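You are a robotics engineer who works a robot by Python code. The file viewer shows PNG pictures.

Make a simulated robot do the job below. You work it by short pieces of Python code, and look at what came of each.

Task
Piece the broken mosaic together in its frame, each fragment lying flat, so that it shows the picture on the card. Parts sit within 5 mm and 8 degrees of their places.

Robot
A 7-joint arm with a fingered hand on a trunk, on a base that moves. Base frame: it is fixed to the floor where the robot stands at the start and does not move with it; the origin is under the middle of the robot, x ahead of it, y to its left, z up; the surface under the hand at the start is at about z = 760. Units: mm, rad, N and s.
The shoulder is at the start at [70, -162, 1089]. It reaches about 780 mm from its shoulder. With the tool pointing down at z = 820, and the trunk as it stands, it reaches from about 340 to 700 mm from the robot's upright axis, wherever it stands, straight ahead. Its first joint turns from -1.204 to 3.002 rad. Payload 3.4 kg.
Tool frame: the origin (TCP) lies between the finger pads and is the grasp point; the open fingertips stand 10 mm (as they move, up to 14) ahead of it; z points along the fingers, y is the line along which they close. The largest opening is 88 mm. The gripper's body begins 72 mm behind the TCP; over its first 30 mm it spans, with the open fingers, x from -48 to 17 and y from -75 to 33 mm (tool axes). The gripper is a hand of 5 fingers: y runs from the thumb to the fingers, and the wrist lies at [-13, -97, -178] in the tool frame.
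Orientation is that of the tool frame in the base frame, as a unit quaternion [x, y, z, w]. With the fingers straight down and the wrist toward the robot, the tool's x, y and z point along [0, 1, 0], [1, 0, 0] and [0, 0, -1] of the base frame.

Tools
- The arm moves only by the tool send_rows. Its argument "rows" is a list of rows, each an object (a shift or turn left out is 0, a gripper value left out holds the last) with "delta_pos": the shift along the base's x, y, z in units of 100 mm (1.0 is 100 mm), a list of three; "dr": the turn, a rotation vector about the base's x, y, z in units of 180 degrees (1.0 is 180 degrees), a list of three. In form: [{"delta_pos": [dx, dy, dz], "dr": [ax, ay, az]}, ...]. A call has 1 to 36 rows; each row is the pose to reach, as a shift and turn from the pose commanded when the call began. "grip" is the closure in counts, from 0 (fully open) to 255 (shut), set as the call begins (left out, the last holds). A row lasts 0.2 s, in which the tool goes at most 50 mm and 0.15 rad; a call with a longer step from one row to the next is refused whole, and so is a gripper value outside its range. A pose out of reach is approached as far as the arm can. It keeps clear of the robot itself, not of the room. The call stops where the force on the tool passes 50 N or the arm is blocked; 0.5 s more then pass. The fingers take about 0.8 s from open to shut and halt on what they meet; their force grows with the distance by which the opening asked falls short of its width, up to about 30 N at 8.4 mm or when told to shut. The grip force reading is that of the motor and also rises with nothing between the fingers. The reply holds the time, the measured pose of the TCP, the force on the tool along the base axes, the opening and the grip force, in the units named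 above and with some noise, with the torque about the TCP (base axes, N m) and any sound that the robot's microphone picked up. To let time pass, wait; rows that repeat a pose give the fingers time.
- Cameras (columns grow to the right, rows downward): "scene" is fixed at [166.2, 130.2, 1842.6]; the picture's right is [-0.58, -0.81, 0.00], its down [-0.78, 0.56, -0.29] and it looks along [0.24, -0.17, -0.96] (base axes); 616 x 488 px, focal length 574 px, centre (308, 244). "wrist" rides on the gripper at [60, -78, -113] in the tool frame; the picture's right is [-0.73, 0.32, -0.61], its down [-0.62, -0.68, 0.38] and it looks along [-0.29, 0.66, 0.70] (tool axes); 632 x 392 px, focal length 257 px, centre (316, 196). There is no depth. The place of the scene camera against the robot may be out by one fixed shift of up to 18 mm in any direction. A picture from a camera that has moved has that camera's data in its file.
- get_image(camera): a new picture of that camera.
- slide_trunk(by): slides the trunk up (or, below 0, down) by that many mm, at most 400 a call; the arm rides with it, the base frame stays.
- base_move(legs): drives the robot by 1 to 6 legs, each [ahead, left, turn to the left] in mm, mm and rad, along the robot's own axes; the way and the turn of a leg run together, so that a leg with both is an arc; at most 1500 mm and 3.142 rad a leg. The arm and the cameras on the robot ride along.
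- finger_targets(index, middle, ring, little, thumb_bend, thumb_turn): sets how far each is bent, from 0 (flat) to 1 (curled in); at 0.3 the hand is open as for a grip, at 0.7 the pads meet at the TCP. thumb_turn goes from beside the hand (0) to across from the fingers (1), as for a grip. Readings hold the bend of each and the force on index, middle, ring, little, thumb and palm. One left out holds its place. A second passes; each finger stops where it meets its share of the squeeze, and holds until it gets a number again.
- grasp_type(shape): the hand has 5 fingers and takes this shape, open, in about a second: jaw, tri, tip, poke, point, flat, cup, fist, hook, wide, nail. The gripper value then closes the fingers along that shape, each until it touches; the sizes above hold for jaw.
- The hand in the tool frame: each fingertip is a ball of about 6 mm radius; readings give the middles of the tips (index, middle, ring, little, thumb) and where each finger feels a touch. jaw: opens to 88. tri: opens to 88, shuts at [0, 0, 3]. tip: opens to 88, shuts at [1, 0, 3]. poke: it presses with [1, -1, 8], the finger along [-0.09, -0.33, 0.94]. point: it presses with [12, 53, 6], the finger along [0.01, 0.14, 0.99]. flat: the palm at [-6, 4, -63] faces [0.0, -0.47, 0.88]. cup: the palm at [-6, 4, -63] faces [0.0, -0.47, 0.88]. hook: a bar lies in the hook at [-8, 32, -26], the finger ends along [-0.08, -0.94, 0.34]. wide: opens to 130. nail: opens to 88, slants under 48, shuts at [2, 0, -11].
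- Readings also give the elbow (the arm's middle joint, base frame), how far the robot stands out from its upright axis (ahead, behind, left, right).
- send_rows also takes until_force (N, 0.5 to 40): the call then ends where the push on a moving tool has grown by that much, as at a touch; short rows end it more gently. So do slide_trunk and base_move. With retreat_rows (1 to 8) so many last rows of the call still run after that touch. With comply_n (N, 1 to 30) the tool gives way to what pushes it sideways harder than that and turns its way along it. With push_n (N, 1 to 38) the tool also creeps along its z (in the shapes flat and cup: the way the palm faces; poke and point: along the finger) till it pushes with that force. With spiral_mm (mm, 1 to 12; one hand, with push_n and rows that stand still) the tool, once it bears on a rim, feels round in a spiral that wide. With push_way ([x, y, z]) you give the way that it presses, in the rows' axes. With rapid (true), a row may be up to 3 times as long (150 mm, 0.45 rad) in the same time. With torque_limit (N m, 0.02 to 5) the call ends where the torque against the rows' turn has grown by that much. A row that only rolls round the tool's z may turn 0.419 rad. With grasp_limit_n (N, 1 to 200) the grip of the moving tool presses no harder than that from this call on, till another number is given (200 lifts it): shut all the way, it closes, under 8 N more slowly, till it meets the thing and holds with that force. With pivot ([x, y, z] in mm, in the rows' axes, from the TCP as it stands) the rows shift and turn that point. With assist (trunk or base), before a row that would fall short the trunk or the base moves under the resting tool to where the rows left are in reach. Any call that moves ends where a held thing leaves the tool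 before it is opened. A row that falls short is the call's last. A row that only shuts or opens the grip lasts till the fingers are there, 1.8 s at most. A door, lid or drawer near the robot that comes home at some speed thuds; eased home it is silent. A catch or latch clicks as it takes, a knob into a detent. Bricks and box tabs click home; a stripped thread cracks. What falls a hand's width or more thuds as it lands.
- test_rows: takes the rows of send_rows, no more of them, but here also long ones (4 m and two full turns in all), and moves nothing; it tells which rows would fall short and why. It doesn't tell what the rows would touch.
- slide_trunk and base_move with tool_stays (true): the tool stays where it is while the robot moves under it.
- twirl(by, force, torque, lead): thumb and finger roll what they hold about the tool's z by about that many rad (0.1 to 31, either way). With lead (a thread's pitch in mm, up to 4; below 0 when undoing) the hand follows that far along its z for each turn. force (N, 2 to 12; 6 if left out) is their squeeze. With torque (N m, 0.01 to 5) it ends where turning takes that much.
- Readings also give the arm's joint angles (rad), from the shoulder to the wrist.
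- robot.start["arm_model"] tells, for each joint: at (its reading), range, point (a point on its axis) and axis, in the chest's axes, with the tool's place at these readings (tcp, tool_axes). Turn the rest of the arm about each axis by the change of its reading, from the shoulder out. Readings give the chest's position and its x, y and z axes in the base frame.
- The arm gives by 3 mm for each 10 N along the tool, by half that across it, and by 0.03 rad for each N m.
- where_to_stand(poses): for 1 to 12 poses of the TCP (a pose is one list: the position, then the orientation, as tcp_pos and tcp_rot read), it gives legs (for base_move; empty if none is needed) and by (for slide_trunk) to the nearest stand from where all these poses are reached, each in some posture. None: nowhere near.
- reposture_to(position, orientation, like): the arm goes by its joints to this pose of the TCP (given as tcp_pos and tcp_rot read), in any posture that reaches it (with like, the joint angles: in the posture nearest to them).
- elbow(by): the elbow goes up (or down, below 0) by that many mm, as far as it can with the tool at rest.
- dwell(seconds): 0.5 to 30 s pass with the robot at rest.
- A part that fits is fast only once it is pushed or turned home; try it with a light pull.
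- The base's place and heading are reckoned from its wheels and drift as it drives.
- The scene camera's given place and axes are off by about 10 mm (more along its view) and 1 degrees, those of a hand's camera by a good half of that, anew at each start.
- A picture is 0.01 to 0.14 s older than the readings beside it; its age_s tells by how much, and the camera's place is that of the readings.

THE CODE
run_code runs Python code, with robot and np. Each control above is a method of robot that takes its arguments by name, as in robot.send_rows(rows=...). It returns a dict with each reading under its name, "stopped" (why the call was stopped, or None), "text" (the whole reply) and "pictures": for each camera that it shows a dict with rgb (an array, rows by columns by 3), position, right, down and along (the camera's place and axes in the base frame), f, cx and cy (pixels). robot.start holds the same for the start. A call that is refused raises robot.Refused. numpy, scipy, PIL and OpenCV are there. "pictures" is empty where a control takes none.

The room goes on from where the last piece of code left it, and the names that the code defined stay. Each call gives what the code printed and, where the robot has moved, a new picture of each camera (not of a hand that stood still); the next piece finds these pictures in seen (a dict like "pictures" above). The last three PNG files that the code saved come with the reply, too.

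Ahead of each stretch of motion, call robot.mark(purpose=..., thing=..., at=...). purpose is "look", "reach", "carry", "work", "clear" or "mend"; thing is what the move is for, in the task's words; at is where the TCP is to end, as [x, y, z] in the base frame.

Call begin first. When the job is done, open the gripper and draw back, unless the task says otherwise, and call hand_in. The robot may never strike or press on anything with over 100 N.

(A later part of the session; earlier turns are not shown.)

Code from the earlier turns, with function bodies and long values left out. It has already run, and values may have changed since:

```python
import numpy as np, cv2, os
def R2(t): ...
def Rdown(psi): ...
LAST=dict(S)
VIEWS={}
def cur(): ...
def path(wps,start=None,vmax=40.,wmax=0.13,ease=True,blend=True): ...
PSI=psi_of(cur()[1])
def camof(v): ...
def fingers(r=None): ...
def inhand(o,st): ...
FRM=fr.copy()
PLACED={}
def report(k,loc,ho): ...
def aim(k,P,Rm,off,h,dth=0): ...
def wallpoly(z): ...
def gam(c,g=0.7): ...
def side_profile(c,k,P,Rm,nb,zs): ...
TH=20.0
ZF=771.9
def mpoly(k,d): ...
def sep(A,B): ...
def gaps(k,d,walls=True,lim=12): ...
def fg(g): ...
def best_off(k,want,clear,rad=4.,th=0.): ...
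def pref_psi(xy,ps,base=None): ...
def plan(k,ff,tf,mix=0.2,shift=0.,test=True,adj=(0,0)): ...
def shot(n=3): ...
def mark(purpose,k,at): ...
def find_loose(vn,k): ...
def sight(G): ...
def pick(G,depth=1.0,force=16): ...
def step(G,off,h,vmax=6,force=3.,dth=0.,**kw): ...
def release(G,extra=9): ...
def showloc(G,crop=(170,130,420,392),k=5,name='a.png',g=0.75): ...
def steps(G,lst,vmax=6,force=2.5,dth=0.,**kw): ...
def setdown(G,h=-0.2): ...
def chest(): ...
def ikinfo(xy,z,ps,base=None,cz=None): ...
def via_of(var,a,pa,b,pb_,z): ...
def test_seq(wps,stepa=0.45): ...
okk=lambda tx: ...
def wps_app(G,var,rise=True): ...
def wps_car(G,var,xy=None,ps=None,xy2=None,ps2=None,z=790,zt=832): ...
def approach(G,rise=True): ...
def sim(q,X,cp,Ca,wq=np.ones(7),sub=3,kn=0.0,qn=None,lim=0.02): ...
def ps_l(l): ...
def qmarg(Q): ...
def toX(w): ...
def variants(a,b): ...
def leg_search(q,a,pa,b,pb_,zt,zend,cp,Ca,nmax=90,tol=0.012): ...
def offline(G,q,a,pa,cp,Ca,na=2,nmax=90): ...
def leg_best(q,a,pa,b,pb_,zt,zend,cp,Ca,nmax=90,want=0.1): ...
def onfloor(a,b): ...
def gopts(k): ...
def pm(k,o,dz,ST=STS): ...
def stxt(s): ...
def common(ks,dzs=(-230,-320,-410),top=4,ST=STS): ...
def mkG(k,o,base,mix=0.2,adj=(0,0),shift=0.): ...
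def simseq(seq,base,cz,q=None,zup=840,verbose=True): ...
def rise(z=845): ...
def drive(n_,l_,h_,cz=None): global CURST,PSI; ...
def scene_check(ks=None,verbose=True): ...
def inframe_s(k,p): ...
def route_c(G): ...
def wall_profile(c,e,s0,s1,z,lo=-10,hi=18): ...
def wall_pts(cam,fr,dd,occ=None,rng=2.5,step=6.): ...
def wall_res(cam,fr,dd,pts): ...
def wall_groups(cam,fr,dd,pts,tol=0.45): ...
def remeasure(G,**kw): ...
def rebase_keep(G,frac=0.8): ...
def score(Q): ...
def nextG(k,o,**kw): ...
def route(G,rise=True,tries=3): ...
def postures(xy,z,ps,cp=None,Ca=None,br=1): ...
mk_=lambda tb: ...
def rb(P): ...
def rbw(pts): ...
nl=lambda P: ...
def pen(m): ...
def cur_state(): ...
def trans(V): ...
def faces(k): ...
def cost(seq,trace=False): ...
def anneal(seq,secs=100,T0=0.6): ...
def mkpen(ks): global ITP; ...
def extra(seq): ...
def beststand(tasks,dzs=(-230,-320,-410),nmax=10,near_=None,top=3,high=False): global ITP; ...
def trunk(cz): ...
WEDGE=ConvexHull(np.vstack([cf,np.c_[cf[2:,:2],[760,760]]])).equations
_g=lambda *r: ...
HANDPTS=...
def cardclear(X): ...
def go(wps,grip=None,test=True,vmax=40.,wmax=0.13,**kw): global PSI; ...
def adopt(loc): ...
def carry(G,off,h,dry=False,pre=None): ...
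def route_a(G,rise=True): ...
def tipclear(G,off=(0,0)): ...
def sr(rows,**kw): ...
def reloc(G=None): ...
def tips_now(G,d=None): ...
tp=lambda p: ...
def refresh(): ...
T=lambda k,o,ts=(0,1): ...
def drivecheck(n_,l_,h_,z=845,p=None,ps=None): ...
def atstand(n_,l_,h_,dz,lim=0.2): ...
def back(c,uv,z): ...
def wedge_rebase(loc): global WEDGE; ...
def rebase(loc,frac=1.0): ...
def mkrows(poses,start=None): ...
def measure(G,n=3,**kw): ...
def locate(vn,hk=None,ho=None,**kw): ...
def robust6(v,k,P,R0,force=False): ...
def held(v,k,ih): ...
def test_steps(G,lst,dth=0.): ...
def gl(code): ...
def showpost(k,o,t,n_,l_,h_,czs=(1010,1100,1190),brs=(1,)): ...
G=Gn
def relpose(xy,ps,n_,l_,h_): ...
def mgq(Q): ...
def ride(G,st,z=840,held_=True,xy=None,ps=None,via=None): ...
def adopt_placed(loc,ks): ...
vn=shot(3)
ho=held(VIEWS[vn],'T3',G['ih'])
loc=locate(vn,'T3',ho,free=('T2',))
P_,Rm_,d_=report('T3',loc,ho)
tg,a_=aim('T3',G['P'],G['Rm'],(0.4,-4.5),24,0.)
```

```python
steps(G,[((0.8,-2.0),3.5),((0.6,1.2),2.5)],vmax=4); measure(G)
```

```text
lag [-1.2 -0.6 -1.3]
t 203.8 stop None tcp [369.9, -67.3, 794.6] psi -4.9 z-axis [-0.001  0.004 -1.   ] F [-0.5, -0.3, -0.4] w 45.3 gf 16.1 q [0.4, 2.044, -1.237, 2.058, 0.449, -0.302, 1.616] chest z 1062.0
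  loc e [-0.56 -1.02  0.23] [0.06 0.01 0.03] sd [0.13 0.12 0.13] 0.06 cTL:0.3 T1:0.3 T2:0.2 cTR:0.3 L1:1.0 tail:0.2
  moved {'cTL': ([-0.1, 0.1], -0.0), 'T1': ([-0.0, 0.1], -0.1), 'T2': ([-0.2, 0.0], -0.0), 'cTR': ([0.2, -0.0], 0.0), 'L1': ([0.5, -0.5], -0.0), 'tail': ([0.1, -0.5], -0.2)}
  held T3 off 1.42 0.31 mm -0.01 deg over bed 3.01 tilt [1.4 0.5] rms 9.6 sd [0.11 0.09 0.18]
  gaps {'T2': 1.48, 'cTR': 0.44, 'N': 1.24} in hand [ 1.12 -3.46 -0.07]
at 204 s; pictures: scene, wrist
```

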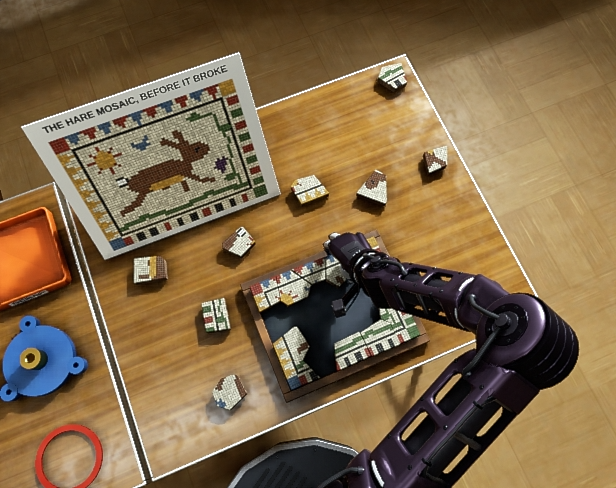

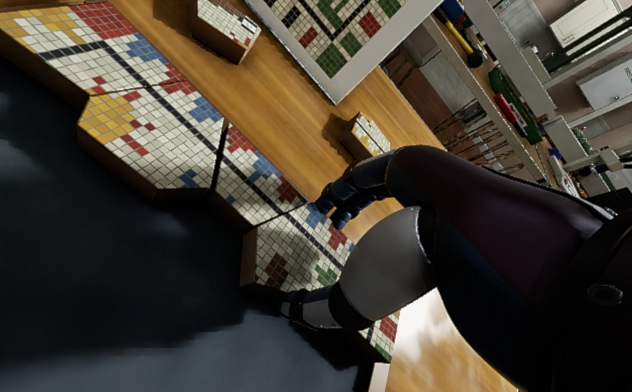

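```python
steps(G,[((1.1,1.8),0)],vmax=4,force=2.); measure(G)
if G['h']<1.3: G['h']=0; release(G)
```

```text
lag [-1.7  0.6  0.5]
t 205.1 stop stopped in row 1: the force on the tool changed by as much as was asked; the commanded pose now lies on the row's line, as far along as the tool got tcp [369.7, -66.7, 792.1] psi -5.1 z-axis [ 0.007  0.001 -1.   ] F [-0.7, -0.4, 1.5] w 45.3 gf 16.1 q [0.422, 2.03, -1.257, 2.058, 0.428, -0.318, 1.621] chest z 1062.0
  loc e [ 0.07 -1.13 -0.5 ] [-0.02  0.1   0.15] sd [0.13 0.12 0.13] 0.06 cTL:0.3 T1:0.2 T2:0.2 cTR:0.8 L1:0.7 tail:0.2
  moved {'cTL': ([-0.1, 0.0], -0.1), 'T1': ([-0.0, 0.1], -0.2), 'T2': ([-0.2, 0.0], -0.1), 'cTR': ([0.2, -0.0], 0.1), 'L1': ([0.5, -0.4], -0.1), 'tail': ([-0.0, -0.5], -0.1)}
  held T3 off 0.82 0.61 mm -0.08 deg over bed -0.17 tilt [-0.1  0.1] rms 9.9 sd [0.11 0.09 0.18]
  gaps {'T2': 0.84, 'cTR': 1.0, 'N': 0.92} in hand [ 1.15 -3.48 -0.16]
t 206.5 stop None tcp [370.0, -66.7, 791.9] psi -5.1 z-axis [ 0.007  0.001 -1.   ] F [-0.4, 0.2, 1.0] w 64.7 gf 0.1 q [0.426, 2.03, -1.258, 2.058, 0.426, -0.318, 1.621] chest z 1062.0
  ff [0.1, 0.0, 0.1, 0.0, 0.0, 0.1] tips [[6.8, 38.0, 2.9], [-8.2, 38.0, 3.0], [0.3, -39.0, 2.8]] touch None
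  loc e [ 0.02 -1.16 -0.44] [0.   0.06 0.17] sd [0.13 0.11 0.12] 0.06 cTL:0.3 T1:0.2 T2:0.2 cTR:0.7 L1:0.7 tail:0.1
  moved {'cTL': ([-0.1, 0.1], -0.1), 'T1': ([-0.0, 0.1], -0.2), 'T2': ([-0.1, 0.0], -0.1), 'cTR': ([0.2, -0.1], 0.1), 'L1': ([0.4, -0.4], -0.1), 'tail': ([0.0, -0.5], -0.1)}
  held T3 off 0.83 0.54 mm -0.05 deg over bed -0.13 tilt [-0. -0.] rms 9.1 sd [0.11 0.09 0.18]
  gaps {'T2': 0.87, 'cTR': 1.0, 'N': 0.99}
at 206 s; pictures: scene, wrist
```

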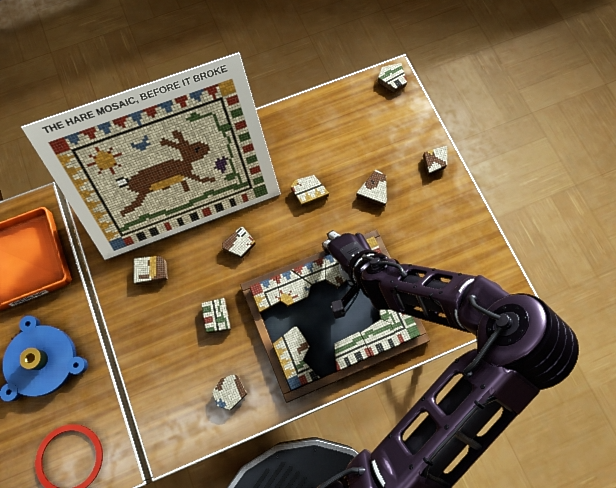

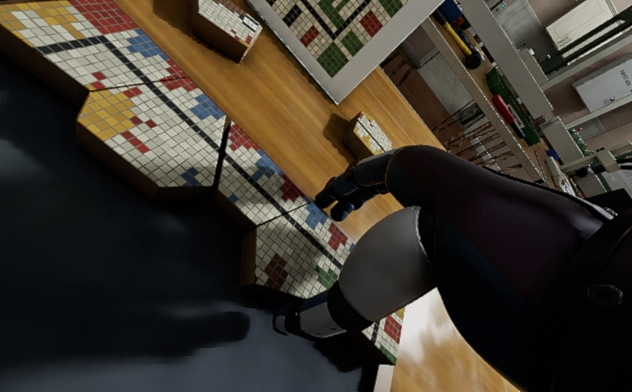

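```python
rebase(G['loc'])
G=nextG('L1',('tail','W'))
for z in (826,806,778): print(z,cardclear(np.array([[*G['xy'],z,G['ps']]])))
print(HANDPTS.round())
ok=route_a(G)
```

```text
frame now [305.   -8.4] -101.07
L1 ('tail', 'W') w 49.4 off 0.0 mg 12.4 pick [ 535. -104.] -16 place [346.  84.] -106 clear [(81.0, 'head'), (129.0, 'tail')]
826 22.710163248055032
806 22.710163248055032
778 22.710163248055032
[[ -14.  -50.    9.]
 [  14.  -50.    9.]
 [ -14.    0.    9.]
 [  14.    0.    9.]
 [ -14.   50.    9.]
 [  14.   50.    9.]
 [ -48.  -57.  -25.]
 [ -48.  -57.  -60.]
 [ -48.  -57. -109.]
 [  20.  -57.  -25.]
 [  20.  -57.  -60.]
 [  20.  -57. -109.]
 [ -48.    0.  -25.]
 [ -48.    0.  -60.]
 [ -48.    0. -109.]
 [  20.    0.  -25.]
 [  20.    0.  -60.]
 [  20.    0. -109.]
 [ -48.   62.  -25.]
 [ -48.   62.  -60.]
 [ -48.   62. -109.]
 [  20.   62.  -25.]
 [  20.   62.  -60.]
 [  20.   62. -109.]
 [ -55. -140. -140.]
 [ -55. -140. -220.]
 [  30. -140. -140.]
 [  30. -140. -220.]
 [ -55.  -55. -140.]
 [ -55.  -55. -220.]
 [  30.  -55. -140.]
 [  30.  -55. -220.]
 [  40. -100. -135.]
 [  40. -100.  -95.]
 [  85. -100. -135.]
 [  85. -100.  -95.]
 [  40.  -55. -135.]
 [  40.  -55.  -95.]
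 [  85.  -55. -135.]
 [  85.  -55.  -95.]
 [ -35.  -35.   21.]
 [  35.  -35.   21.]
 [ -35.   35.   21.]
 [  35.   35.   21.]]
  approach by None card clearance 23
at 206 s; pictures: scene, wrist
```

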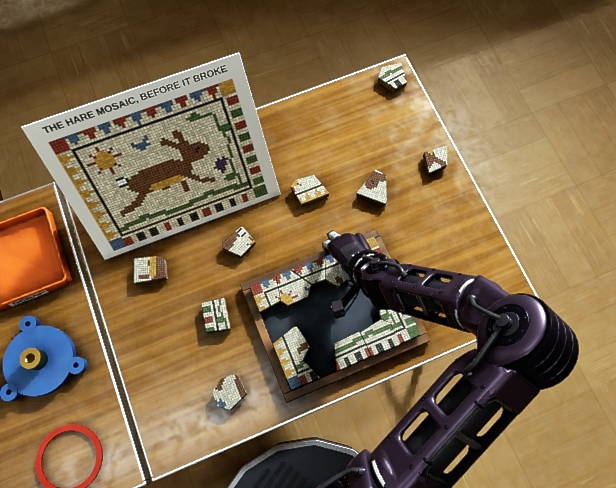

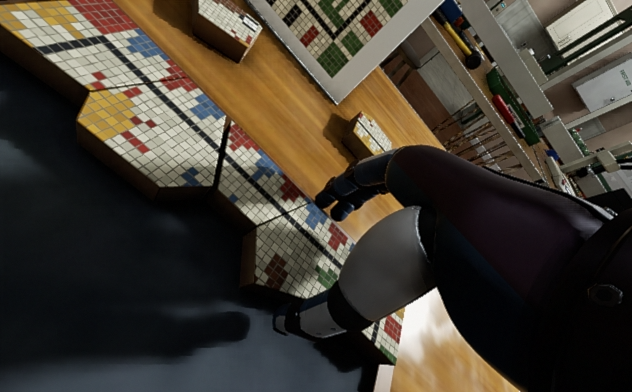

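```python
pc=back(camof(VIEWS[G_vn:=list(k for k in VIEWS if k.startswith('w'))[-1]]),(336,105),760.5); print(pc.round(),np.round(WEDGE[:,:3]@pc+WEDGE[:,3],1))
if ok and abs((WEDGE[:,:3]@pc+WEDGE[:,3])[1])<8: approach(G)
```

```text
[565. -56. 760.] [   1.3    2.  -371.2    1.3   -1.3   -1.3 -156.8 -156.8]
   lag [3.3 1.  0.9]
t 208.4 stop None tcp [537.9, -103.5, 806.9] psi -15.7 z-axis [-0.006 -0.005 -1.   ] F [0.7, -0.3, 0.5] w 64.6 gf 0.0 q [-0.857, 2.307, -0.489, 1.353, 1.11, 0.138, 1.731] chest z 1060.3
  seen L1 [ 534.4 -105.3  780.1] -11.0 deg expected [ 533.2 -104.1] -10.9 rms 9.5 con 45.4
at 208 s; pictures: scene, wrist
```

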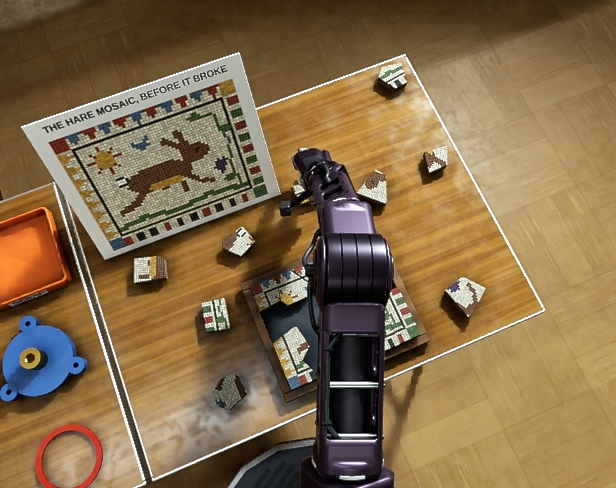

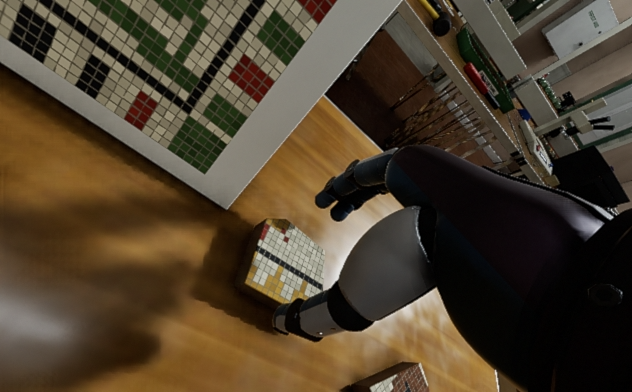

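```python
beststand([('L1',('tail','W'),1),('R1',('E','head'),0),('R1',('E','head'),1)],high=True,top=4)
print(); beststand([('L1',('tail','W'),1),('R1',('E','head'),0)],high=True,top=3)
cp,Ca=chest(); p,R=cur()
for st in ((-125,550,20),(-150,550,10),(-175,550,20),(-200,550,20),(-150,500,20),(-200,500,30),(-125,550,10)):
    xy,ps=relpose(G['xy2'],G['ps2'],*st)
    X=path([((p[0],p[1],835),PSI),((*xy,840),ps)],wmax=0.145,vmax=45)
    Qs,wr=sim(LAST['joint angles'],np.vstack([X,np.r_[xy,792,ps]]),cp,Ca)
    print(st,xy.round(),round(np.degrees(ps)),round(wr,3),Qs[-1].round(2),'mg %.2f'%mgq(Qs[-1]),'card %.0f'%cardclear(X))
```

```text
-230 (n -240 l 375 h 40) [0.34 0.35 0.47]
-230 (n -265 l 350 h 40) [0.35 0.34 0.5 ]
-230 (n -265 l 325 h 40) [0.33 0.39 0.48]
-230 (n -240 l 350 h 40) [0.33 0.4  0.44]
-320 (n -240 l 425 h 30) [0.34 0.35 0.52]
-320 (n -265 l 350 h 40) [0.34 0.34 0.61]
-320 (n -215 l 475 h 20) [0.33 0.34 0.46]
-320 (n -290 l 250 h 50) [0.34 0.38 0.63]
-410 (n -190 l 475 h 30) [0.24 0.37 0.25]
-410 (n -165 l 475 h 30) [0.22 0.36 0.29]
-410 (n -140 l 525 h 20) [0.21 0.4  0.3 ]
-410 (n -265 l 375 h 40) [0.18 0.2  0.2 ]

-230 (n -290 l 225 h 60) [0.37 0.4 ]
-230 (n -265 l 275 h 60) [0.37 0.36]
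-230 (n -290 l 175 h 70) [0.37 0.39]
-320 (n -290 l 200 h 70) [0.4  0.39]
-320 (n -290 l 175 h 70) [0.38 0.38]
-320 (n -290 l 150 h 70) [0.37 0.38]
-410 (n -190 l 500 h 30) [0.31 0.31]
-410 (n -140 l 550 h 20) [0.31 0.34]
-410 (n -90 l 150 h 70) [0.34 0.3 ]
(-125, 550, 20) [ 264. -185.] -106 0.002 [-0.21  2.18 -1.    1.98  1.28 -0.79  2.68] mg 0.32 card 22
(-150, 550, 10) [ 368. -119.] -96 0.003 [-0.62  2.3  -0.53  1.86  1.47 -0.78  2.6 ] mg 0.26 card 21
(-175, 550, 20) [ 313. -196.] -106 0.002 [-0.46  2.21 -0.81  1.78  1.52 -0.71  2.51] mg 0.36 card 22
(-200, 550, 20) [ 337. -202.] -106 0.003 [-0.6   2.24 -0.74  1.67  1.68 -0.67  2.4 ] mg 0.33 card 22
(-150, 500, 20) [ 300. -142.] -106 0.003 [-0.38  2.21 -0.75  1.99  1.38 -0.87  2.73] mg 0.27 card 21
(-200, 500, 30) [ 264. -221.] -116 0.002 [-0.33  2.17 -0.99  1.79  1.57 -0.73  2.54] mg 0.39 card 22
(-125, 550, 10) [ 343. -118.] -96 0.003 [-0.5   2.24 -0.59  1.96  1.34 -0.86  2.67] mg 0.33 card 21
at 208 s; pictures: none, as the robot has not moved
```

```python
pick(G,depth=1.5); tipclear(G,(-1.3,0))
p,R=cur(); cp,Ca=chest()
for st in ((-240,425,30),(-240,400,35),(-265,350,40)):
    xy,ps=relpose(G['xy2'],G['ps2'],*st)
    for via in (None,(0,0.3,-20,-20)):
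        X=path([((p[0],p[1],834),PSI)]+via_of(via,p,PSI,xy,ps,840)+[((*xy,840),ps)],wmax=0.145,vmax=45)
        X=np.vstack([X,np.r_[xy,792,ps]])
        Qs,wr=sim(LAST['joint angles'],X,cp,Ca)
        print(st,xy.round(),round(np.degrees(ps)),round(wr,3),Qs[-1].round(2),'mg %.2f'%mgq(Qs[-1]),'card %.0f'%cardclear(X),robot.test_rows(rows=mkrows([(x[:3],Rdown(x[3])) for x in X]))['text'][:120])
    drivecheck(*st,p=xy,ps=ps)
```

```text
lag [-1.1 -1.1 -2.1]
t 210.2 stop None tcp [534.7, -106.8, 776.5] psi -15.5 z-axis [-0.001  0.002 -1.   ] F [0.3, -0.8, 0.4] w 63.5 gf 0.0 q [-0.904, 2.197, -0.358, 1.321, 1.087, 0.061, 1.653] chest z 1060.3
t 211.8 stop None tcp [534.9, -106.9, 776.6] psi -15.5 z-axis [-0.001  0.004 -1.   ] F [0.7, -0.1, -0.2] w 42.1 gf 15.7 q [-0.906, 2.199, -0.36, 1.319, 1.087, 0.065, 1.655] chest z 1060.3
  ff [7.6, 7.5, 0.0, 0.0, 15.0, 0.0] tips [[7.6, 27.8, 3.2], [-6.4, 27.2, 3.1], [-0.2, -29.1, 2.7]] touch [[8.2, 24.2, 3.3], [-7.8, 23.9, 2.6], None, None, [-0.2, -24.6, 2.7]]
  in hand [ 1.23 -1.69 -2.67] tilt [ 0.  -0.4] turned 0.4 rms 9.7 con 52.9
  tips to laid fragments {'index': (8.1, 'T1'), 'middle': (8.1, 'L2'), 'thumb': (18.8, 'cTL')}
(-240, 425, 30) [ 330. -167.] -116 0.002 [-0.6   2.25 -0.65  1.73  1.76 -0.81  2.54] mg 0.31 card 25 every row is in reach
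fingertips at the last pose, as now bent (base frame): [[324.0, -196.0, 791.0], [311.0, -188.0, 79
(-240, 425, 30) [ 330. -167.] -116 0.001 [-0.38  2.09 -0.63  1.73  1.57 -1.04  2.57] mg 0.37 card 25 every row is in reach
fingertips at the last pose, as now bent (base frame): [[324.0, -196.0, 791.0], [311.0, -188.0, 79
  card 172 legs 379 max n -142 hand ends [346.  84.] -106
(-240, 400, 35) [ 300. -179.] -121 0.003 [-0.49  2.21 -0.75  1.77  1.73 -0.83  2.59] mg 0.35 card 25 every row is in reach
fingertips at the last pose, as now bent (base frame): [[291.0, -207.0, 791.0], [279.0, -199.0, 79
(-240, 400, 35) [ 300. -179.] -121 0.002 [-0.25  2.07 -0.77  1.77  1.57 -1.05  2.61] mg 0.36 card 25 every row is in reach
fingertips at the last pose, as now bent (base frame): [[291.0, -207.0, 791.0], [279.0, -199.0, 79
  card 192 legs 379 max n -142 hand ends [346.  84.] -106
(-265, 350, 40) [ 305. -182.] -126 0.003 [-0.55  2.22 -0.72  1.7   1.86 -0.85  2.55] mg 0.35 card 25 every row is in reach
fingertips at the last pose, as now bent (base frame): [[294.0, -209.0, 791.0], [283.0, -200.0, 79
(-265, 350, 40) [ 305. -182.] -126 0.003 [-0.32  2.07 -0.72  1.7   1.66 -1.07  2.61] mg 0.34 card 25 every row is in reach
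fingertips at the last pose, as now bent (base frame): [[294.0, -209.0, 791.0], [283.0, -200.0, 79
  card 182 legs 379 max n -142 hand ends [346.  84.] -106
at 212 s; pictures: scene, wrist
```

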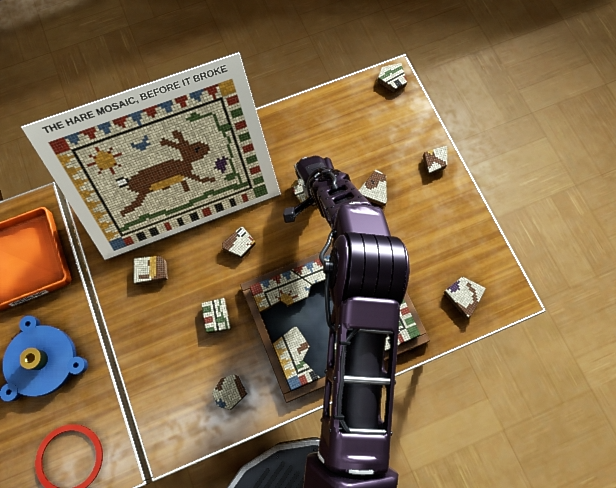

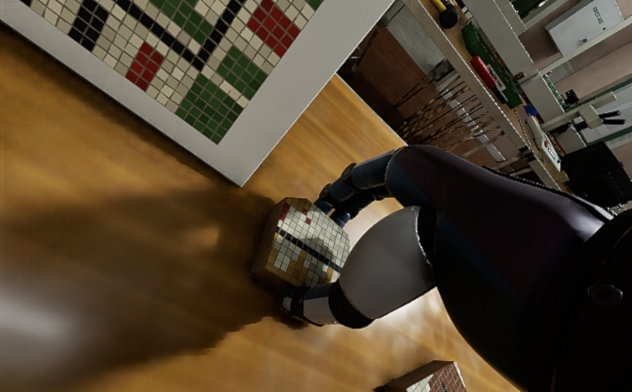

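```python
ride(G,(-240,425,30),via=(0,0.3,-20,-20)); fingers()
loc=reloc(G)
```

```text
card 170 legs 379 max n -142 hand ends [346.  84.] -106
   lag [-1.1 -0.7  1.5]
t 215.2 stop None tcp [329.3, -168.2, 841.5] psi -116.6 z-axis [-0.002 -0.001 -1.   ] F [-0.1, -0.1, -0.4] w 40.5 gf 15.9 q [-0.269, 2.21, -0.705, 1.777, 1.677, -1.059, 2.482] chest z 1061.3
  ff [8.0, 7.3, 0.0, 0.1, 15.3, 0.0] tips [[8.1, 27.1, 3.5], [-6.4, 27.2, 3.1], [1.6, -29.2, 2.6]] touch [[8.0, 23.4, 3.5], [-7.6, 25.3, 4.0], None, None, [1.0, -25.4, 2.8]]
t 216.8 stop None tcp [348.7, 81.6, 839.2] psi -106.0 z-axis [-0.006  0.001 -1.   ] F [-0.9, 0.4, -1.3] w 40.5 gf 16.0 q [-0.271, 2.206, -0.703, 1.772, 1.676, -1.059, 2.477] chest z 1060.9
  base [-139.2, 475.1, 0.528] (n -241 l 432 h 30)
  ff [8.0, 7.5, 0.0, 0.0, 15.4, 0.0] tips [[8.1, 27.1, 3.5], [-6.4, 27.2, 3.1], [1.6, -29.2, 2.6]] touch [[8.9, 24.9, 3.8], [-6.8, 24.1, 2.6], None, None, [1.0, -24.9, 2.7]]
  in hand [ 1.8  -1.91 -2.78] rms 10.4
  loc e [ 0.09 -0.03 -0.17] [-0.02  0.12  0.08] sd [0.16 0.1  0.13] 0.05 cTL:0.5 T1:0.2 T2:0.5 T3:0.8 cTR:0.2 cBL:1.1 wall3(8):0.7
  moved {'cTL': ([-0.0, 0.0], -0.0), 'T1': ([-0.1, 0.0], -0.1), 'T2': ([-0.2, -0.1], -0.1), 'T3': ([-0.2, -0.1], 0.0), 'cTR': ([0.1, -0.1], 0.0), 'cBL': ([0.3, -0.4], 0.2)}
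  frame now [304.7  -8.3] -101.14
at 217 s; pictures: scene, wrist
```

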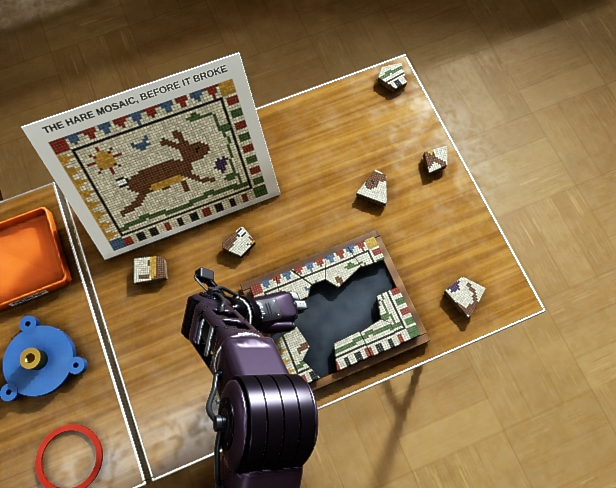

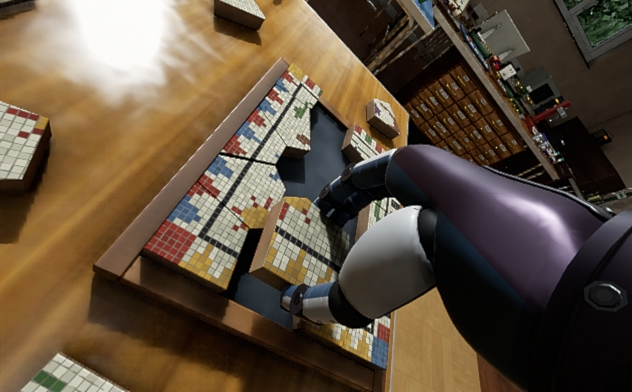

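```python
for d_ in ((0,0),(-0.5,0),(-1.3,0),(-2.5,0),(-0.3,0.2)): print(d_,fg(gaps('L1',np.r_[d_,0],lim=7)))
def hover(G,off,h=24):
    vn=shot(3); ho=held(VIEWS[vn],G['k'],G['ih']); G['ih']=inhand(ho,LAST); loc=locate(vn,G['k'],ho,verbose=False)
    P_,Rm_,d_=report(G['k'],loc,ho); G.update(P=P_,Rm=Rm_,d=d_,h=P_[2]-TH-ZF)
    mark('carry',G['k'],(*G['xy2'],ZF+TH-1))
    tg,a_=aim(G['k'],G['P'],G['Rm'],off,h,0.); go([(tg,a_)],vmax=20); measure(G)
hover(G,(-1,0),23); showloc(G,(0,0,520,392),2)
```

```text
(0, 0) {'L2': 2.08, 'cTL': 2.61, 'T1': 0.43, 'W': 1.45}
(-0.5, 0) {'L2': 2.21, 'cTL': 2.55, 'T1': 0.85, 'W': 0.95}
(-1.3, 0) {'L2': 2.42, 'cTL': 2.45, 'T1': 1.5, 'W': 0.15}
(-2.5, 0) {'L2': 2.74, 'cTL': 2.29, 'T1': 2.49, 'W': -1.05}
(-0.3, 0.2) {'L2': 2.35, 'cTL': 2.37, 'T1': 0.57, 'W': 1.15}
  held L1 off 2.12 4.85 mm -0.59 deg over bed 49.89 tilt [-0.3  1. ] rms 10.8 sd [0.11 0.09 0.18]
   lag [-0.1  2.9  0.5]
t 217.9 stop None tcp [344.5, 88.5, 812.8] psi -105.5 z-axis [ 0.005 -0.009 -1.   ] F [0.1, -1.1, -1.6] w 40.5 gf 16.2 q [-0.332, 2.157, -0.674, 1.794, 1.599, -1.033, 2.573] chest z 1061.8
  loc e [-0.29 -0.28  0.03] [0.08 0.19 0.04] sd [0.14 0.12 0.12] 0.05 cTL:0.5 T1:0.2 T2:0.2 T3:0.3 cTR:0.2 cBL:0.9
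  moved {'cTL': ([0.0, 0.2], -0.1), 'T1': ([-0.1, 0.1], -0.2), 'T2': ([-0.2, 0.1], -0.1), 'T3': ([-0.2, -0.0], -0.1), 'cTR': ([0.1, -0.1], 0.0), 'cBL': ([0.3, -0.3], 0.2)}
  held L1 off -3.54 -0.88 mm -0.07 deg over bed 23.68 tilt [-0.7  0.4] rms 10.6 sd [0.11 0.1  0.18]
  gaps {'L2': 2.15, 'cTL': 3.01, 'T1': 3.84, 'W': -2.13} in hand [ 1.79 -1.9  -2.76]
at 218 s; pictures: scene, wrist, a.png
```

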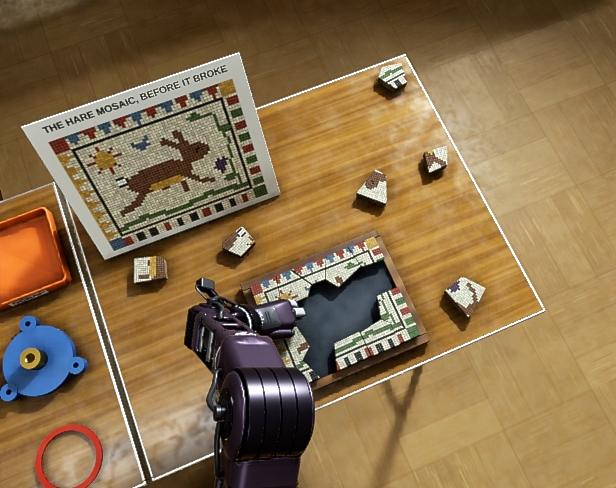

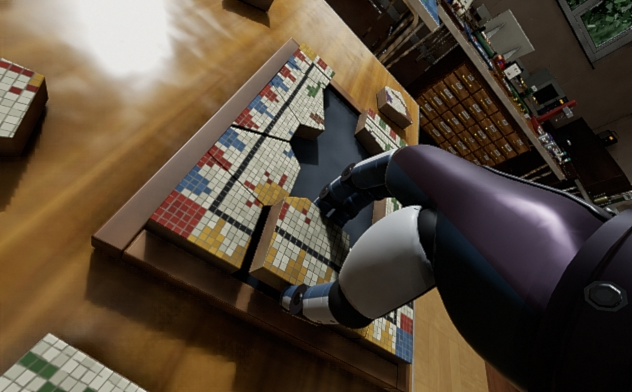

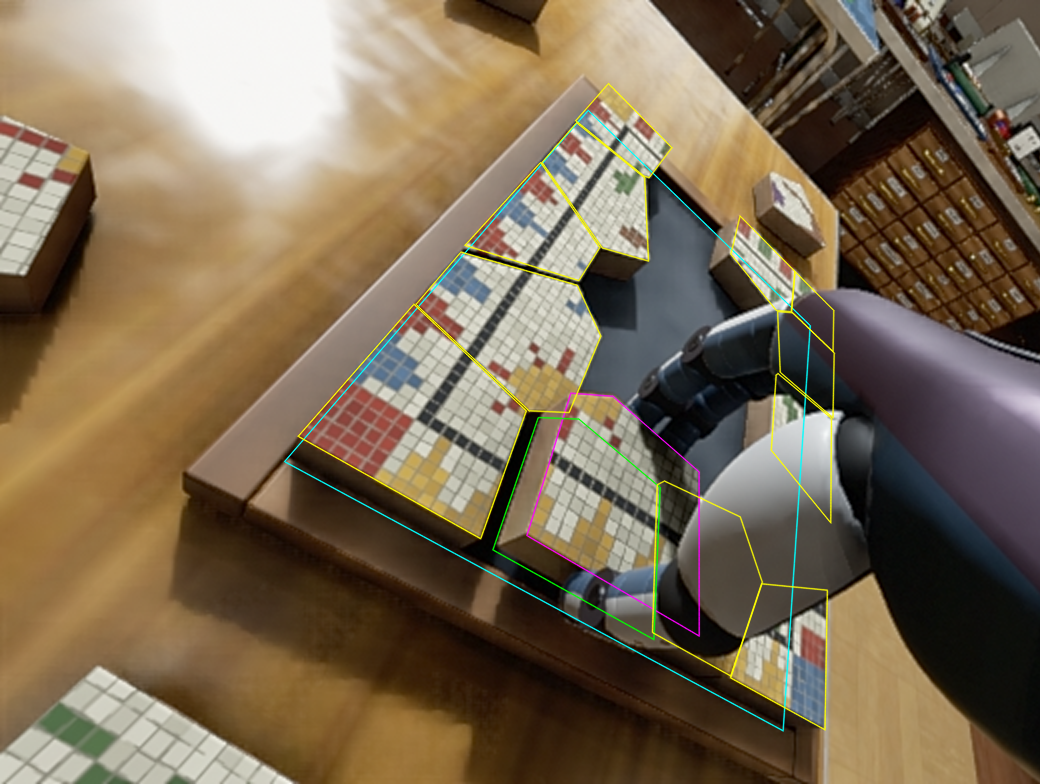

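```python
steps(G,[((-2.5,-0.7),17),((-0.3,-0.8),10.5)],vmax=5); measure(G)
```

```text
lag [-0.4 -1.5  0.7]
t 219.1 stop None tcp [343.6, 83.8, 800.3] psi -105.4 z-axis [ 0.001  0.006 -1.   ] F [0.2, -0.5, -0.5] w 40.5 gf 15.6 q [-0.346, 2.121, -0.672, 1.768, 1.583, -1.021, 2.566] chest z 1061.8
  loc e [-0.11  0.19 -0.47] [ 0.04  0.12 -0.07] sd [0.13 0.11 0.11] 0.05 cTL:0.5 T1:0.2 T2:0.2 T3:0.3 cTR:0.3 cBL:1.1
  moved {'cTL': ([-0.0, 0.2], -0.1), 'T1': ([-0.1, 0.1], -0.1), 'T2': ([-0.2, 0.0], -0.1), 'T3': ([-0.2, -0.0], -0.0), 'cTR': ([0.1, -0.1], 0.0), 'cBL': ([0.3, -0.3], 0.0)}
  held L1 off 0.83 -0.92 mm 0.35 deg over bed 10.90 tilt [0.4 0.7] rms 10.4 sd [0.11 0.1  0.18]
  gaps {'L2': 1.07, 'cTL': 3.53, 'T1': 0.36, 'W': 2.13} in hand [ 1.63 -1.84 -2.96]
at 219 s; pictures: scene, wrist
```

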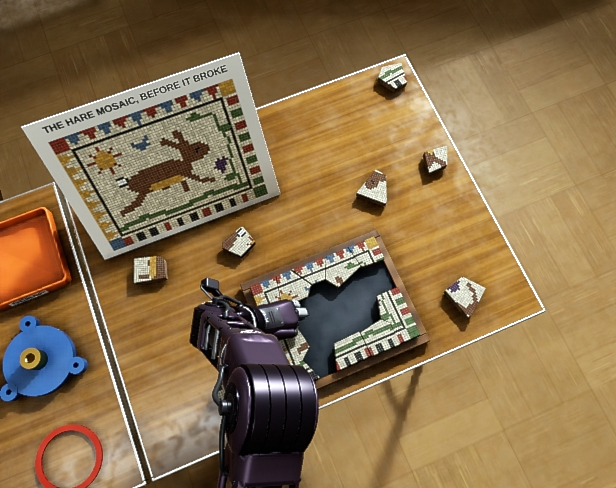

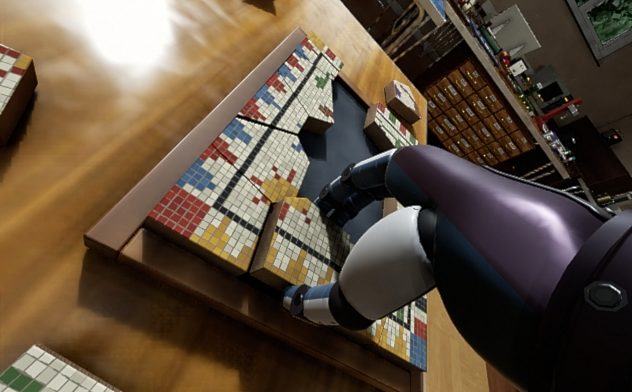

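```python
steps(G,[((0.2,-0.7),4.5),((-1.4,0.0),2.0)],vmax=4); measure(G)
```

```text
lag [-0.5  1.2 -0.3]
t 220.2 stop None tcp [344.4, 87.0, 791.1] psi -105.4 z-axis [-0.006 -0.001 -1.   ] F [0.4, 0.1, -1.1] w 40.5 gf 16.5 q [-0.386, 2.096, -0.63, 1.754, 1.566, -1.038, 2.585] chest z 1061.8
  loc e [ 0.47 -0.62 -0.47] [ 0.03  0.12 -0.11] sd [0.13 0.11 0.11] 0.05 cTL:0.5 T1:0.2 T2:0.2 T3:0.3 cTR:0.3 cBL:0.5
  moved {'cTL': ([0.1, 0.2], -0.1), 'T1': ([-0.0, 0.1], -0.1), 'T2': ([-0.2, 0.0], -0.1), 'T3': ([-0.2, -0.0], -0.0), 'cTR': ([0.1, -0.1], 0.0), 'cBL': ([0.2, -0.3], -0.0)}
  held L1 off -1.79 -0.01 mm 0.25 deg over bed 1.68 tilt [-0.   0.8] rms 10.6 sd [0.11 0.1  0.17]
  gaps {'L2': 2.61, 'cTL': 2.32, 'T1': 1.97, 'W': -0.44} in hand [ 1.63 -1.83 -2.97]
at 220 s; pictures: scene, wrist
```

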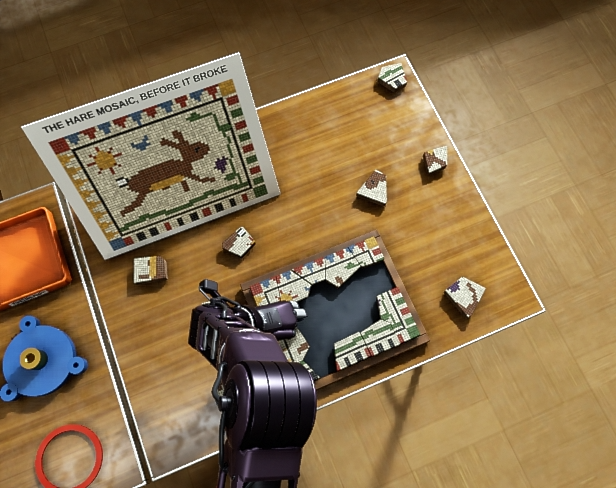

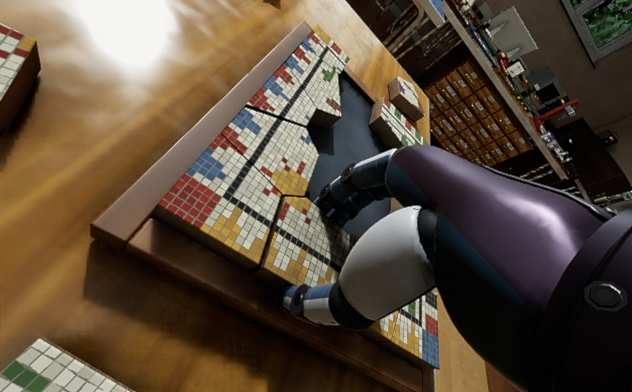

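```python
steps(G,[((-1.6,0.0),-0.3)],vmax=4,force=2.); measure(G)
if G['h']<1.3: G['h']=0; release(G)
```

```text
lag [ 0. -0.  1.]
t 220.8 stop None tcp [344.4, 86.8, 790.1] psi -106.0 z-axis [ 0.001 -0.004 -1.   ] F [-0.5, -0.2, 0.5] w 40.5 gf 16.1 q [-0.391, 2.093, -0.627, 1.756, 1.559, -1.038, 2.602] chest z 1061.8
  loc e [ 0.32 -0.58 -1.08] [ 0.01  0.16 -0.02] sd [0.13 0.11 0.11] 0.05 cTL:0.7 T1:0.2 T2:0.3 T3:0.5 cTR:0.4 cBL:0.4
  moved {'cTL': ([0.1, 0.2], -0.1), 'T1': ([-0.0, 0.1], -0.2), 'T2': ([-0.2, -0.0], -0.1), 'T3': ([-0.1, -0.1], -0.0), 'cTR': ([0.1, -0.1], -0.1), 'cBL': ([0.1, -0.2], -0.1)}
  held L1 off -1.59 -0.25 mm -0.12 deg over bed 0.25 tilt [-0. -0.] rms 10.4 sd [0.11 0.09 0.17]
  gaps {'L2': 2.22, 'cTL': 2.62, 'T1': 1.86, 'W': -0.21} in hand [ 1.52 -1.82 -3.13]
t 222.1 stop None tcp [344.4, 86.8, 790.1] psi -105.9 z-axis [ 0.001 -0.004 -1.   ] F [-1.4, -0.2, 0.3] w 59.6 gf 0.1 q [-0.391, 2.091, -0.627, 1.756, 1.559, -1.037, 2.602] chest z 1061.8
  ff [0.1, 0.0, 0.0, 0.0, 0.0, 0.0] tips [[7.9, 35.0, 2.8], [-7.3, 34.9, 2.6], [0.1, -36.4, 1.4]] touch None
  loc e [ 0.32 -0.61 -1.09] [ 0.01  0.15 -0.12] sd [0.13 0.11 0.11] 0.05 cTL:0.7 T1:0.2 T2:0.3 T3:0.5 cTR:0.3 cBL:0.4
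  moved {'cTL': ([0.1, 0.2], -0.1), 'T1': ([-0.0, 0.1], -0.2), 'T2': ([-0.2, 0.0], -0.1), 'T3': ([-0.1, -0.1], -0.0), 'cTR': ([0.1, -0.1], -0.1), 'cBL': ([0.2, -0.2], -0.1)}
  held L1 off -1.59 -0.29 mm -0.19 deg over bed 0.23 tilt [ 0.1 -0. ] rms 10.0 sd [0.09 0.08 0.14]
  gaps {'L2': 2.16, 'cTL': 2.63, 'T1': 1.86, 'W': -0.26}
at 222 s; pictures: scene, wrist
```

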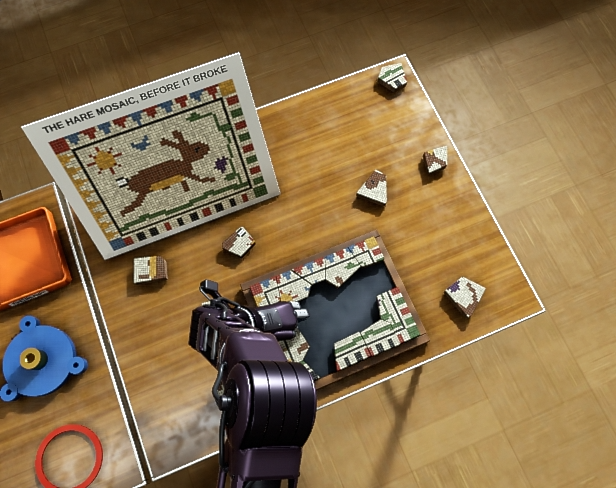

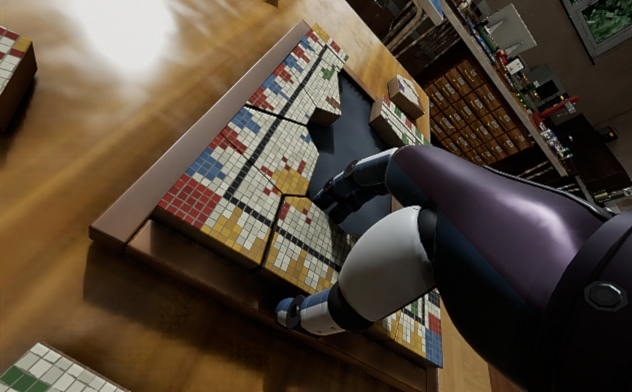

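```python
G=nextG('R1',('E','head'))
if route_a(G): approach(G); print(LAST['elbow']); print(carry(G,(0,0),24,dry=True))
```

```text
R1 ('E', 'head') w 43.1 off 0.0 mg 19.0 pick [420. 176.] 69 place [ 308. -115.] -101 clear [(87.8, 'belly'), (99.4, 'tail')]
  approach by None card clearance 141
   lag [ 0.7 -0.2 -0.1]
t 227.5 stop None tcp [421.0, 176.2, 805.9] psi 69.0 z-axis [-0.004 -0.001 -1.   ] F [0.4, -0.1, 0.0] w 59.5 gf 0.1 q [0.11, 1.798, -0.799, 1.281, -0.316, 0.925, 1.477] chest z 1060.9
  seen R1 [420.5 175.1 780.4] 68.6 deg expected [419.9 175.3] 68.9 rms 9.9 con 54.2
[167.5, 112.0, 1116.4]
  carry by None card clearance 146
True
at 227 s; pictures: scene, wrist
```

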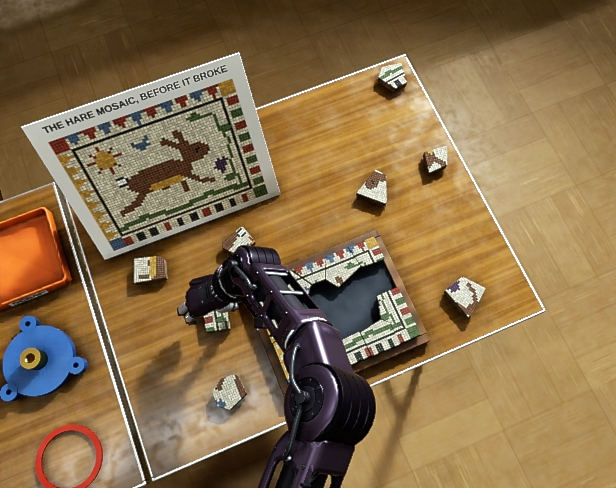

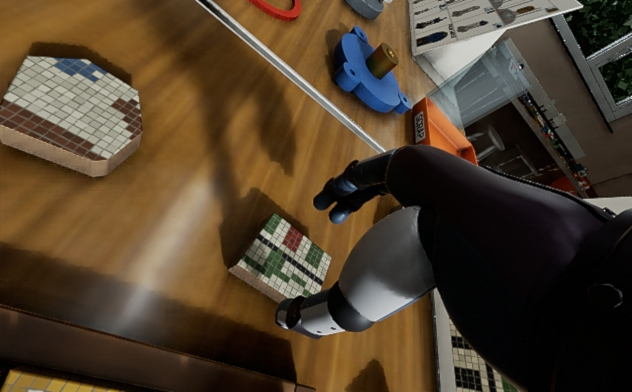

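```python
pick(G,depth=1.3)
for d_ in ((0,0),(-2,0),(-3,0),(1.3,0)): print(d_,fg(gaps('R1',np.r_[d_,0],lim=7)))
tipclear(G,(-2,0))
carry(G,(-2,0),24); measure(G); showloc(G,(0,0,520,392),2)
```

```text
lag [-0.2 -0.2  0.3]
t 229.2 stop None tcp [420.8, 176.0, 779.4] psi 68.9 z-axis [ 0.005 -0.005 -1.   ] F [-0.2, 0.2, -0.5] w 56.3 gf 0.1 q [0.098, 1.742, -0.805, 1.265, -0.332, 0.885, 1.45] chest z 1060.9
t 230.8 stop None tcp [420.8, 176.0, 779.3] psi 68.9 z-axis [ 0.003 -0.005 -1.   ] F [0.6, -0.5, 0.5] w 35.3 gf 15.9 q [0.098, 1.742, -0.805, 1.265, -0.332, 0.885, 1.45] chest z 1060.9
  ff [7.6, 7.1, 0.1, 0.0, 14.7, 0.0] tips [[6.2, 24.6, 4.1], [-8.2, 22.8, 3.6], [1.0, -25.7, 2.1]] touch [[7.4, 19.9, 4.4], [-8.1, 19.6, 3.1], None, None, [1.0, -22.8, 1.8]]
  in hand [-0.45 -2.06 -0.92] tilt [-0.1 -0.3] turned -0.6 rms 9.0 con 52.0
(0, 0) {'R2': 2.22, 'cTR': 2.27, 'T3': 5.12, 'E': 1.45}
(-2, 0) {'R2': 2.26, 'cTR': 2.42, 'T3': 4.4, 'E': 3.45}
(-3, 0) {'R2': 2.27, 'cTR': 2.5, 'T3': 4.05, 'E': 4.45}
(1.3, 0) {'R2': 2.2, 'cTR': 2.17, 'T3': 5.58, 'E': 0.15}
  tips to laid fragments {'index': (15.0, 'cTR'), 'middle': (16.8, 'R2'), 'thumb': (25.1, 'T3')}
  carry by None card clearance 134
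   lag [-0.6  0.3 -2. ]
t 236.6 stop None tcp [308.4, -113.5, 813.0] psi -100.2 z-axis [ 0.002 -0.002 -1.   ] F [-0.2, -0.3, -0.6] w 34.2 gf 15.8 q [-0.169, 2.011, -1.246, 1.264, 1.92, -0.62, 1.813] chest z 1061.2
  ff [7.3, 7.2, 0.1, 0.0, 14.5, 0.0] tips [[7.6, 23.2, 2.9], [-6.8, 23.0, 2.8], [1.1, -26.0, 2.9]] touch [[7.2, 20.0, 2.9], [-7.4, 20.2, 2.7], None, None, [0.7, -22.9, 3.3]]
  loc e [ 0.38 -1.04  0.86] [0.01 0.1  0.01] sd [0.13 0.11 0.1 ] 0.06 T3:0.2 cTR:0.4 head:0.1 R2:0.7 cBR:0.8
  moved {'T3': ([-0.3, 0.0], -0.0), 'cTR': ([-0.1, -0.0], 0.1), 'head': ([-0.3, -0.1], -0.1), 'R2': ([0.3, 0.0], 0.0), 'cBR': ([0.1, -0.0], -0.2)}
  held R1 off -0.94 -0.21 mm 0.40 deg over bed 22.15 tilt [-0.5 -0.8] rms 10.0 sd [0.11 0.12 0.2 ]
  gaps {'R2': 1.9, 'cTR': 2.41, 'T3': 5.04, 'E': 2.19} in hand [-0.57 -1.77 -0.19]
at 237 s; pictures: scene, wrist, a.png
```

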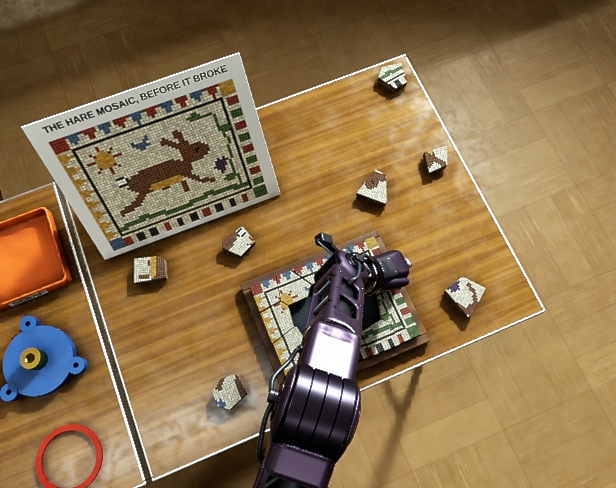

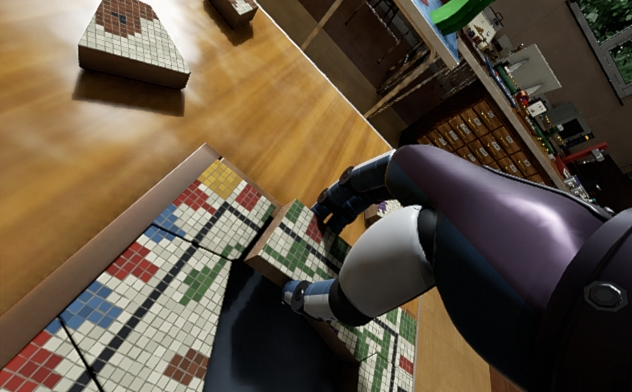

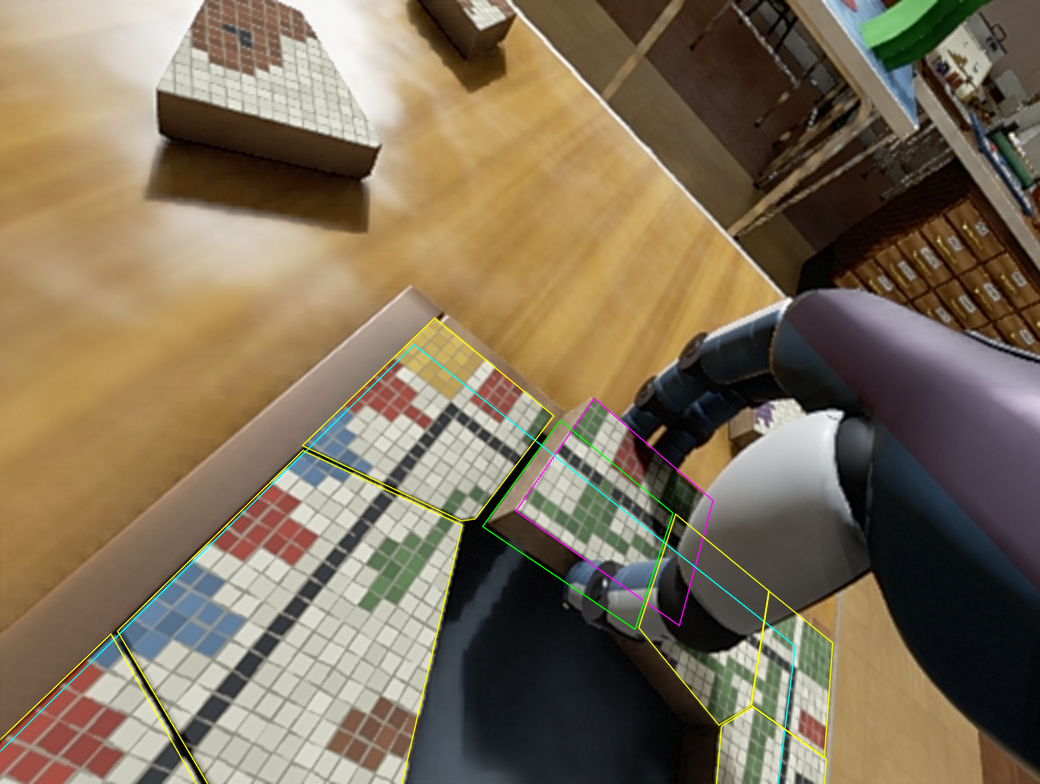

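```python
steps(G,[((-1.3,0.0),3.5)],vmax=6); measure(G)
if min(gaps('R1',G['d'],lim=6).values())>0.2 and G['h']<6:
    steps(G,[((1.4,0.0),1.5)],vmax=3); measure(G)
```

```text
lag [1.  0.7 1. ]
t 238.0 stop None tcp [309.7, -112.5, 795.3] psi -100.6 z-axis [ 0.002 -0.    -1.   ] F [-0.4, -0.8, -0.9] w 33.9 gf 16.5 q [-0.195, 1.963, -1.216, 1.234, 1.892, -0.621, 1.847] chest z 1061.2
  loc e [-0.   -2.39  0.7 ] [-0.02  0.12 -0.14] sd [0.12 0.1  0.09] 0.06 T3:0.3 cTR:0.2 head:0.1 R2:0.8 cBR:0.5
  moved {'T3': ([-0.3, 0.0], -0.0), 'cTR': ([-0.1, -0.0], 0.1), 'head': ([-0.3, -0.0], -0.1), 'R2': ([0.3, 0.0], 0.1), 'cBR': ([0.1, -0.0], -0.2)}
  held R1 off -0.49 0.62 mm 0.35 deg over bed 4.52 tilt [ 0.3 -0.9] rms 10.0 sd [0.11 0.11 0.19]
  gaps {'R2': 2.73, 'cTR': 1.57, 'T3': 4.43, 'E': 1.77} in hand [-0.73 -1.49 -0.42]
   lag [-0.4 -0.3  1. ]
t 238.8 stop None tcp [308.3, -114.5, 793.3] psi -101.3 z-axis [ 0.002 -0.    -1.   ] F [0.6, -0.5, -0.3] w 33.7 gf 15.8 q [-0.195, 1.951, -1.216, 1.22, 1.895, -0.627, 1.847] chest z 1061.2
  loc e [ 0.35 -1.82 -0.73] [0.05 0.18 0.03] sd [0.12 0.1  0.09] 0.06 T3:0.2 cTR:0.4 head:0.2 R2:0.7 cBR:0.6
  moved {'T3': ([-0.3, 0.0], -0.0), 'cTR': ([-0.0, -0.0], 0.1), 'head': ([-0.3, 0.1], -0.1), 'R2': ([0.3, -0.0], 0.0), 'cBR': ([0.1, -0.0], -0.2)}
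  held R1 off 1.12 -0.14 mm -0.15 deg over bed 1.10 tilt [ 0.4 -0.9] rms 9.5 sd [0.11 0.11 0.18]
  gaps {'R2': 2.12, 'cTR': 2.33, 'T3': 5.62, 'E': 0.27} in hand [-0.75 -1.48 -0.43]
at 239 s; pictures: scene, wrist
```

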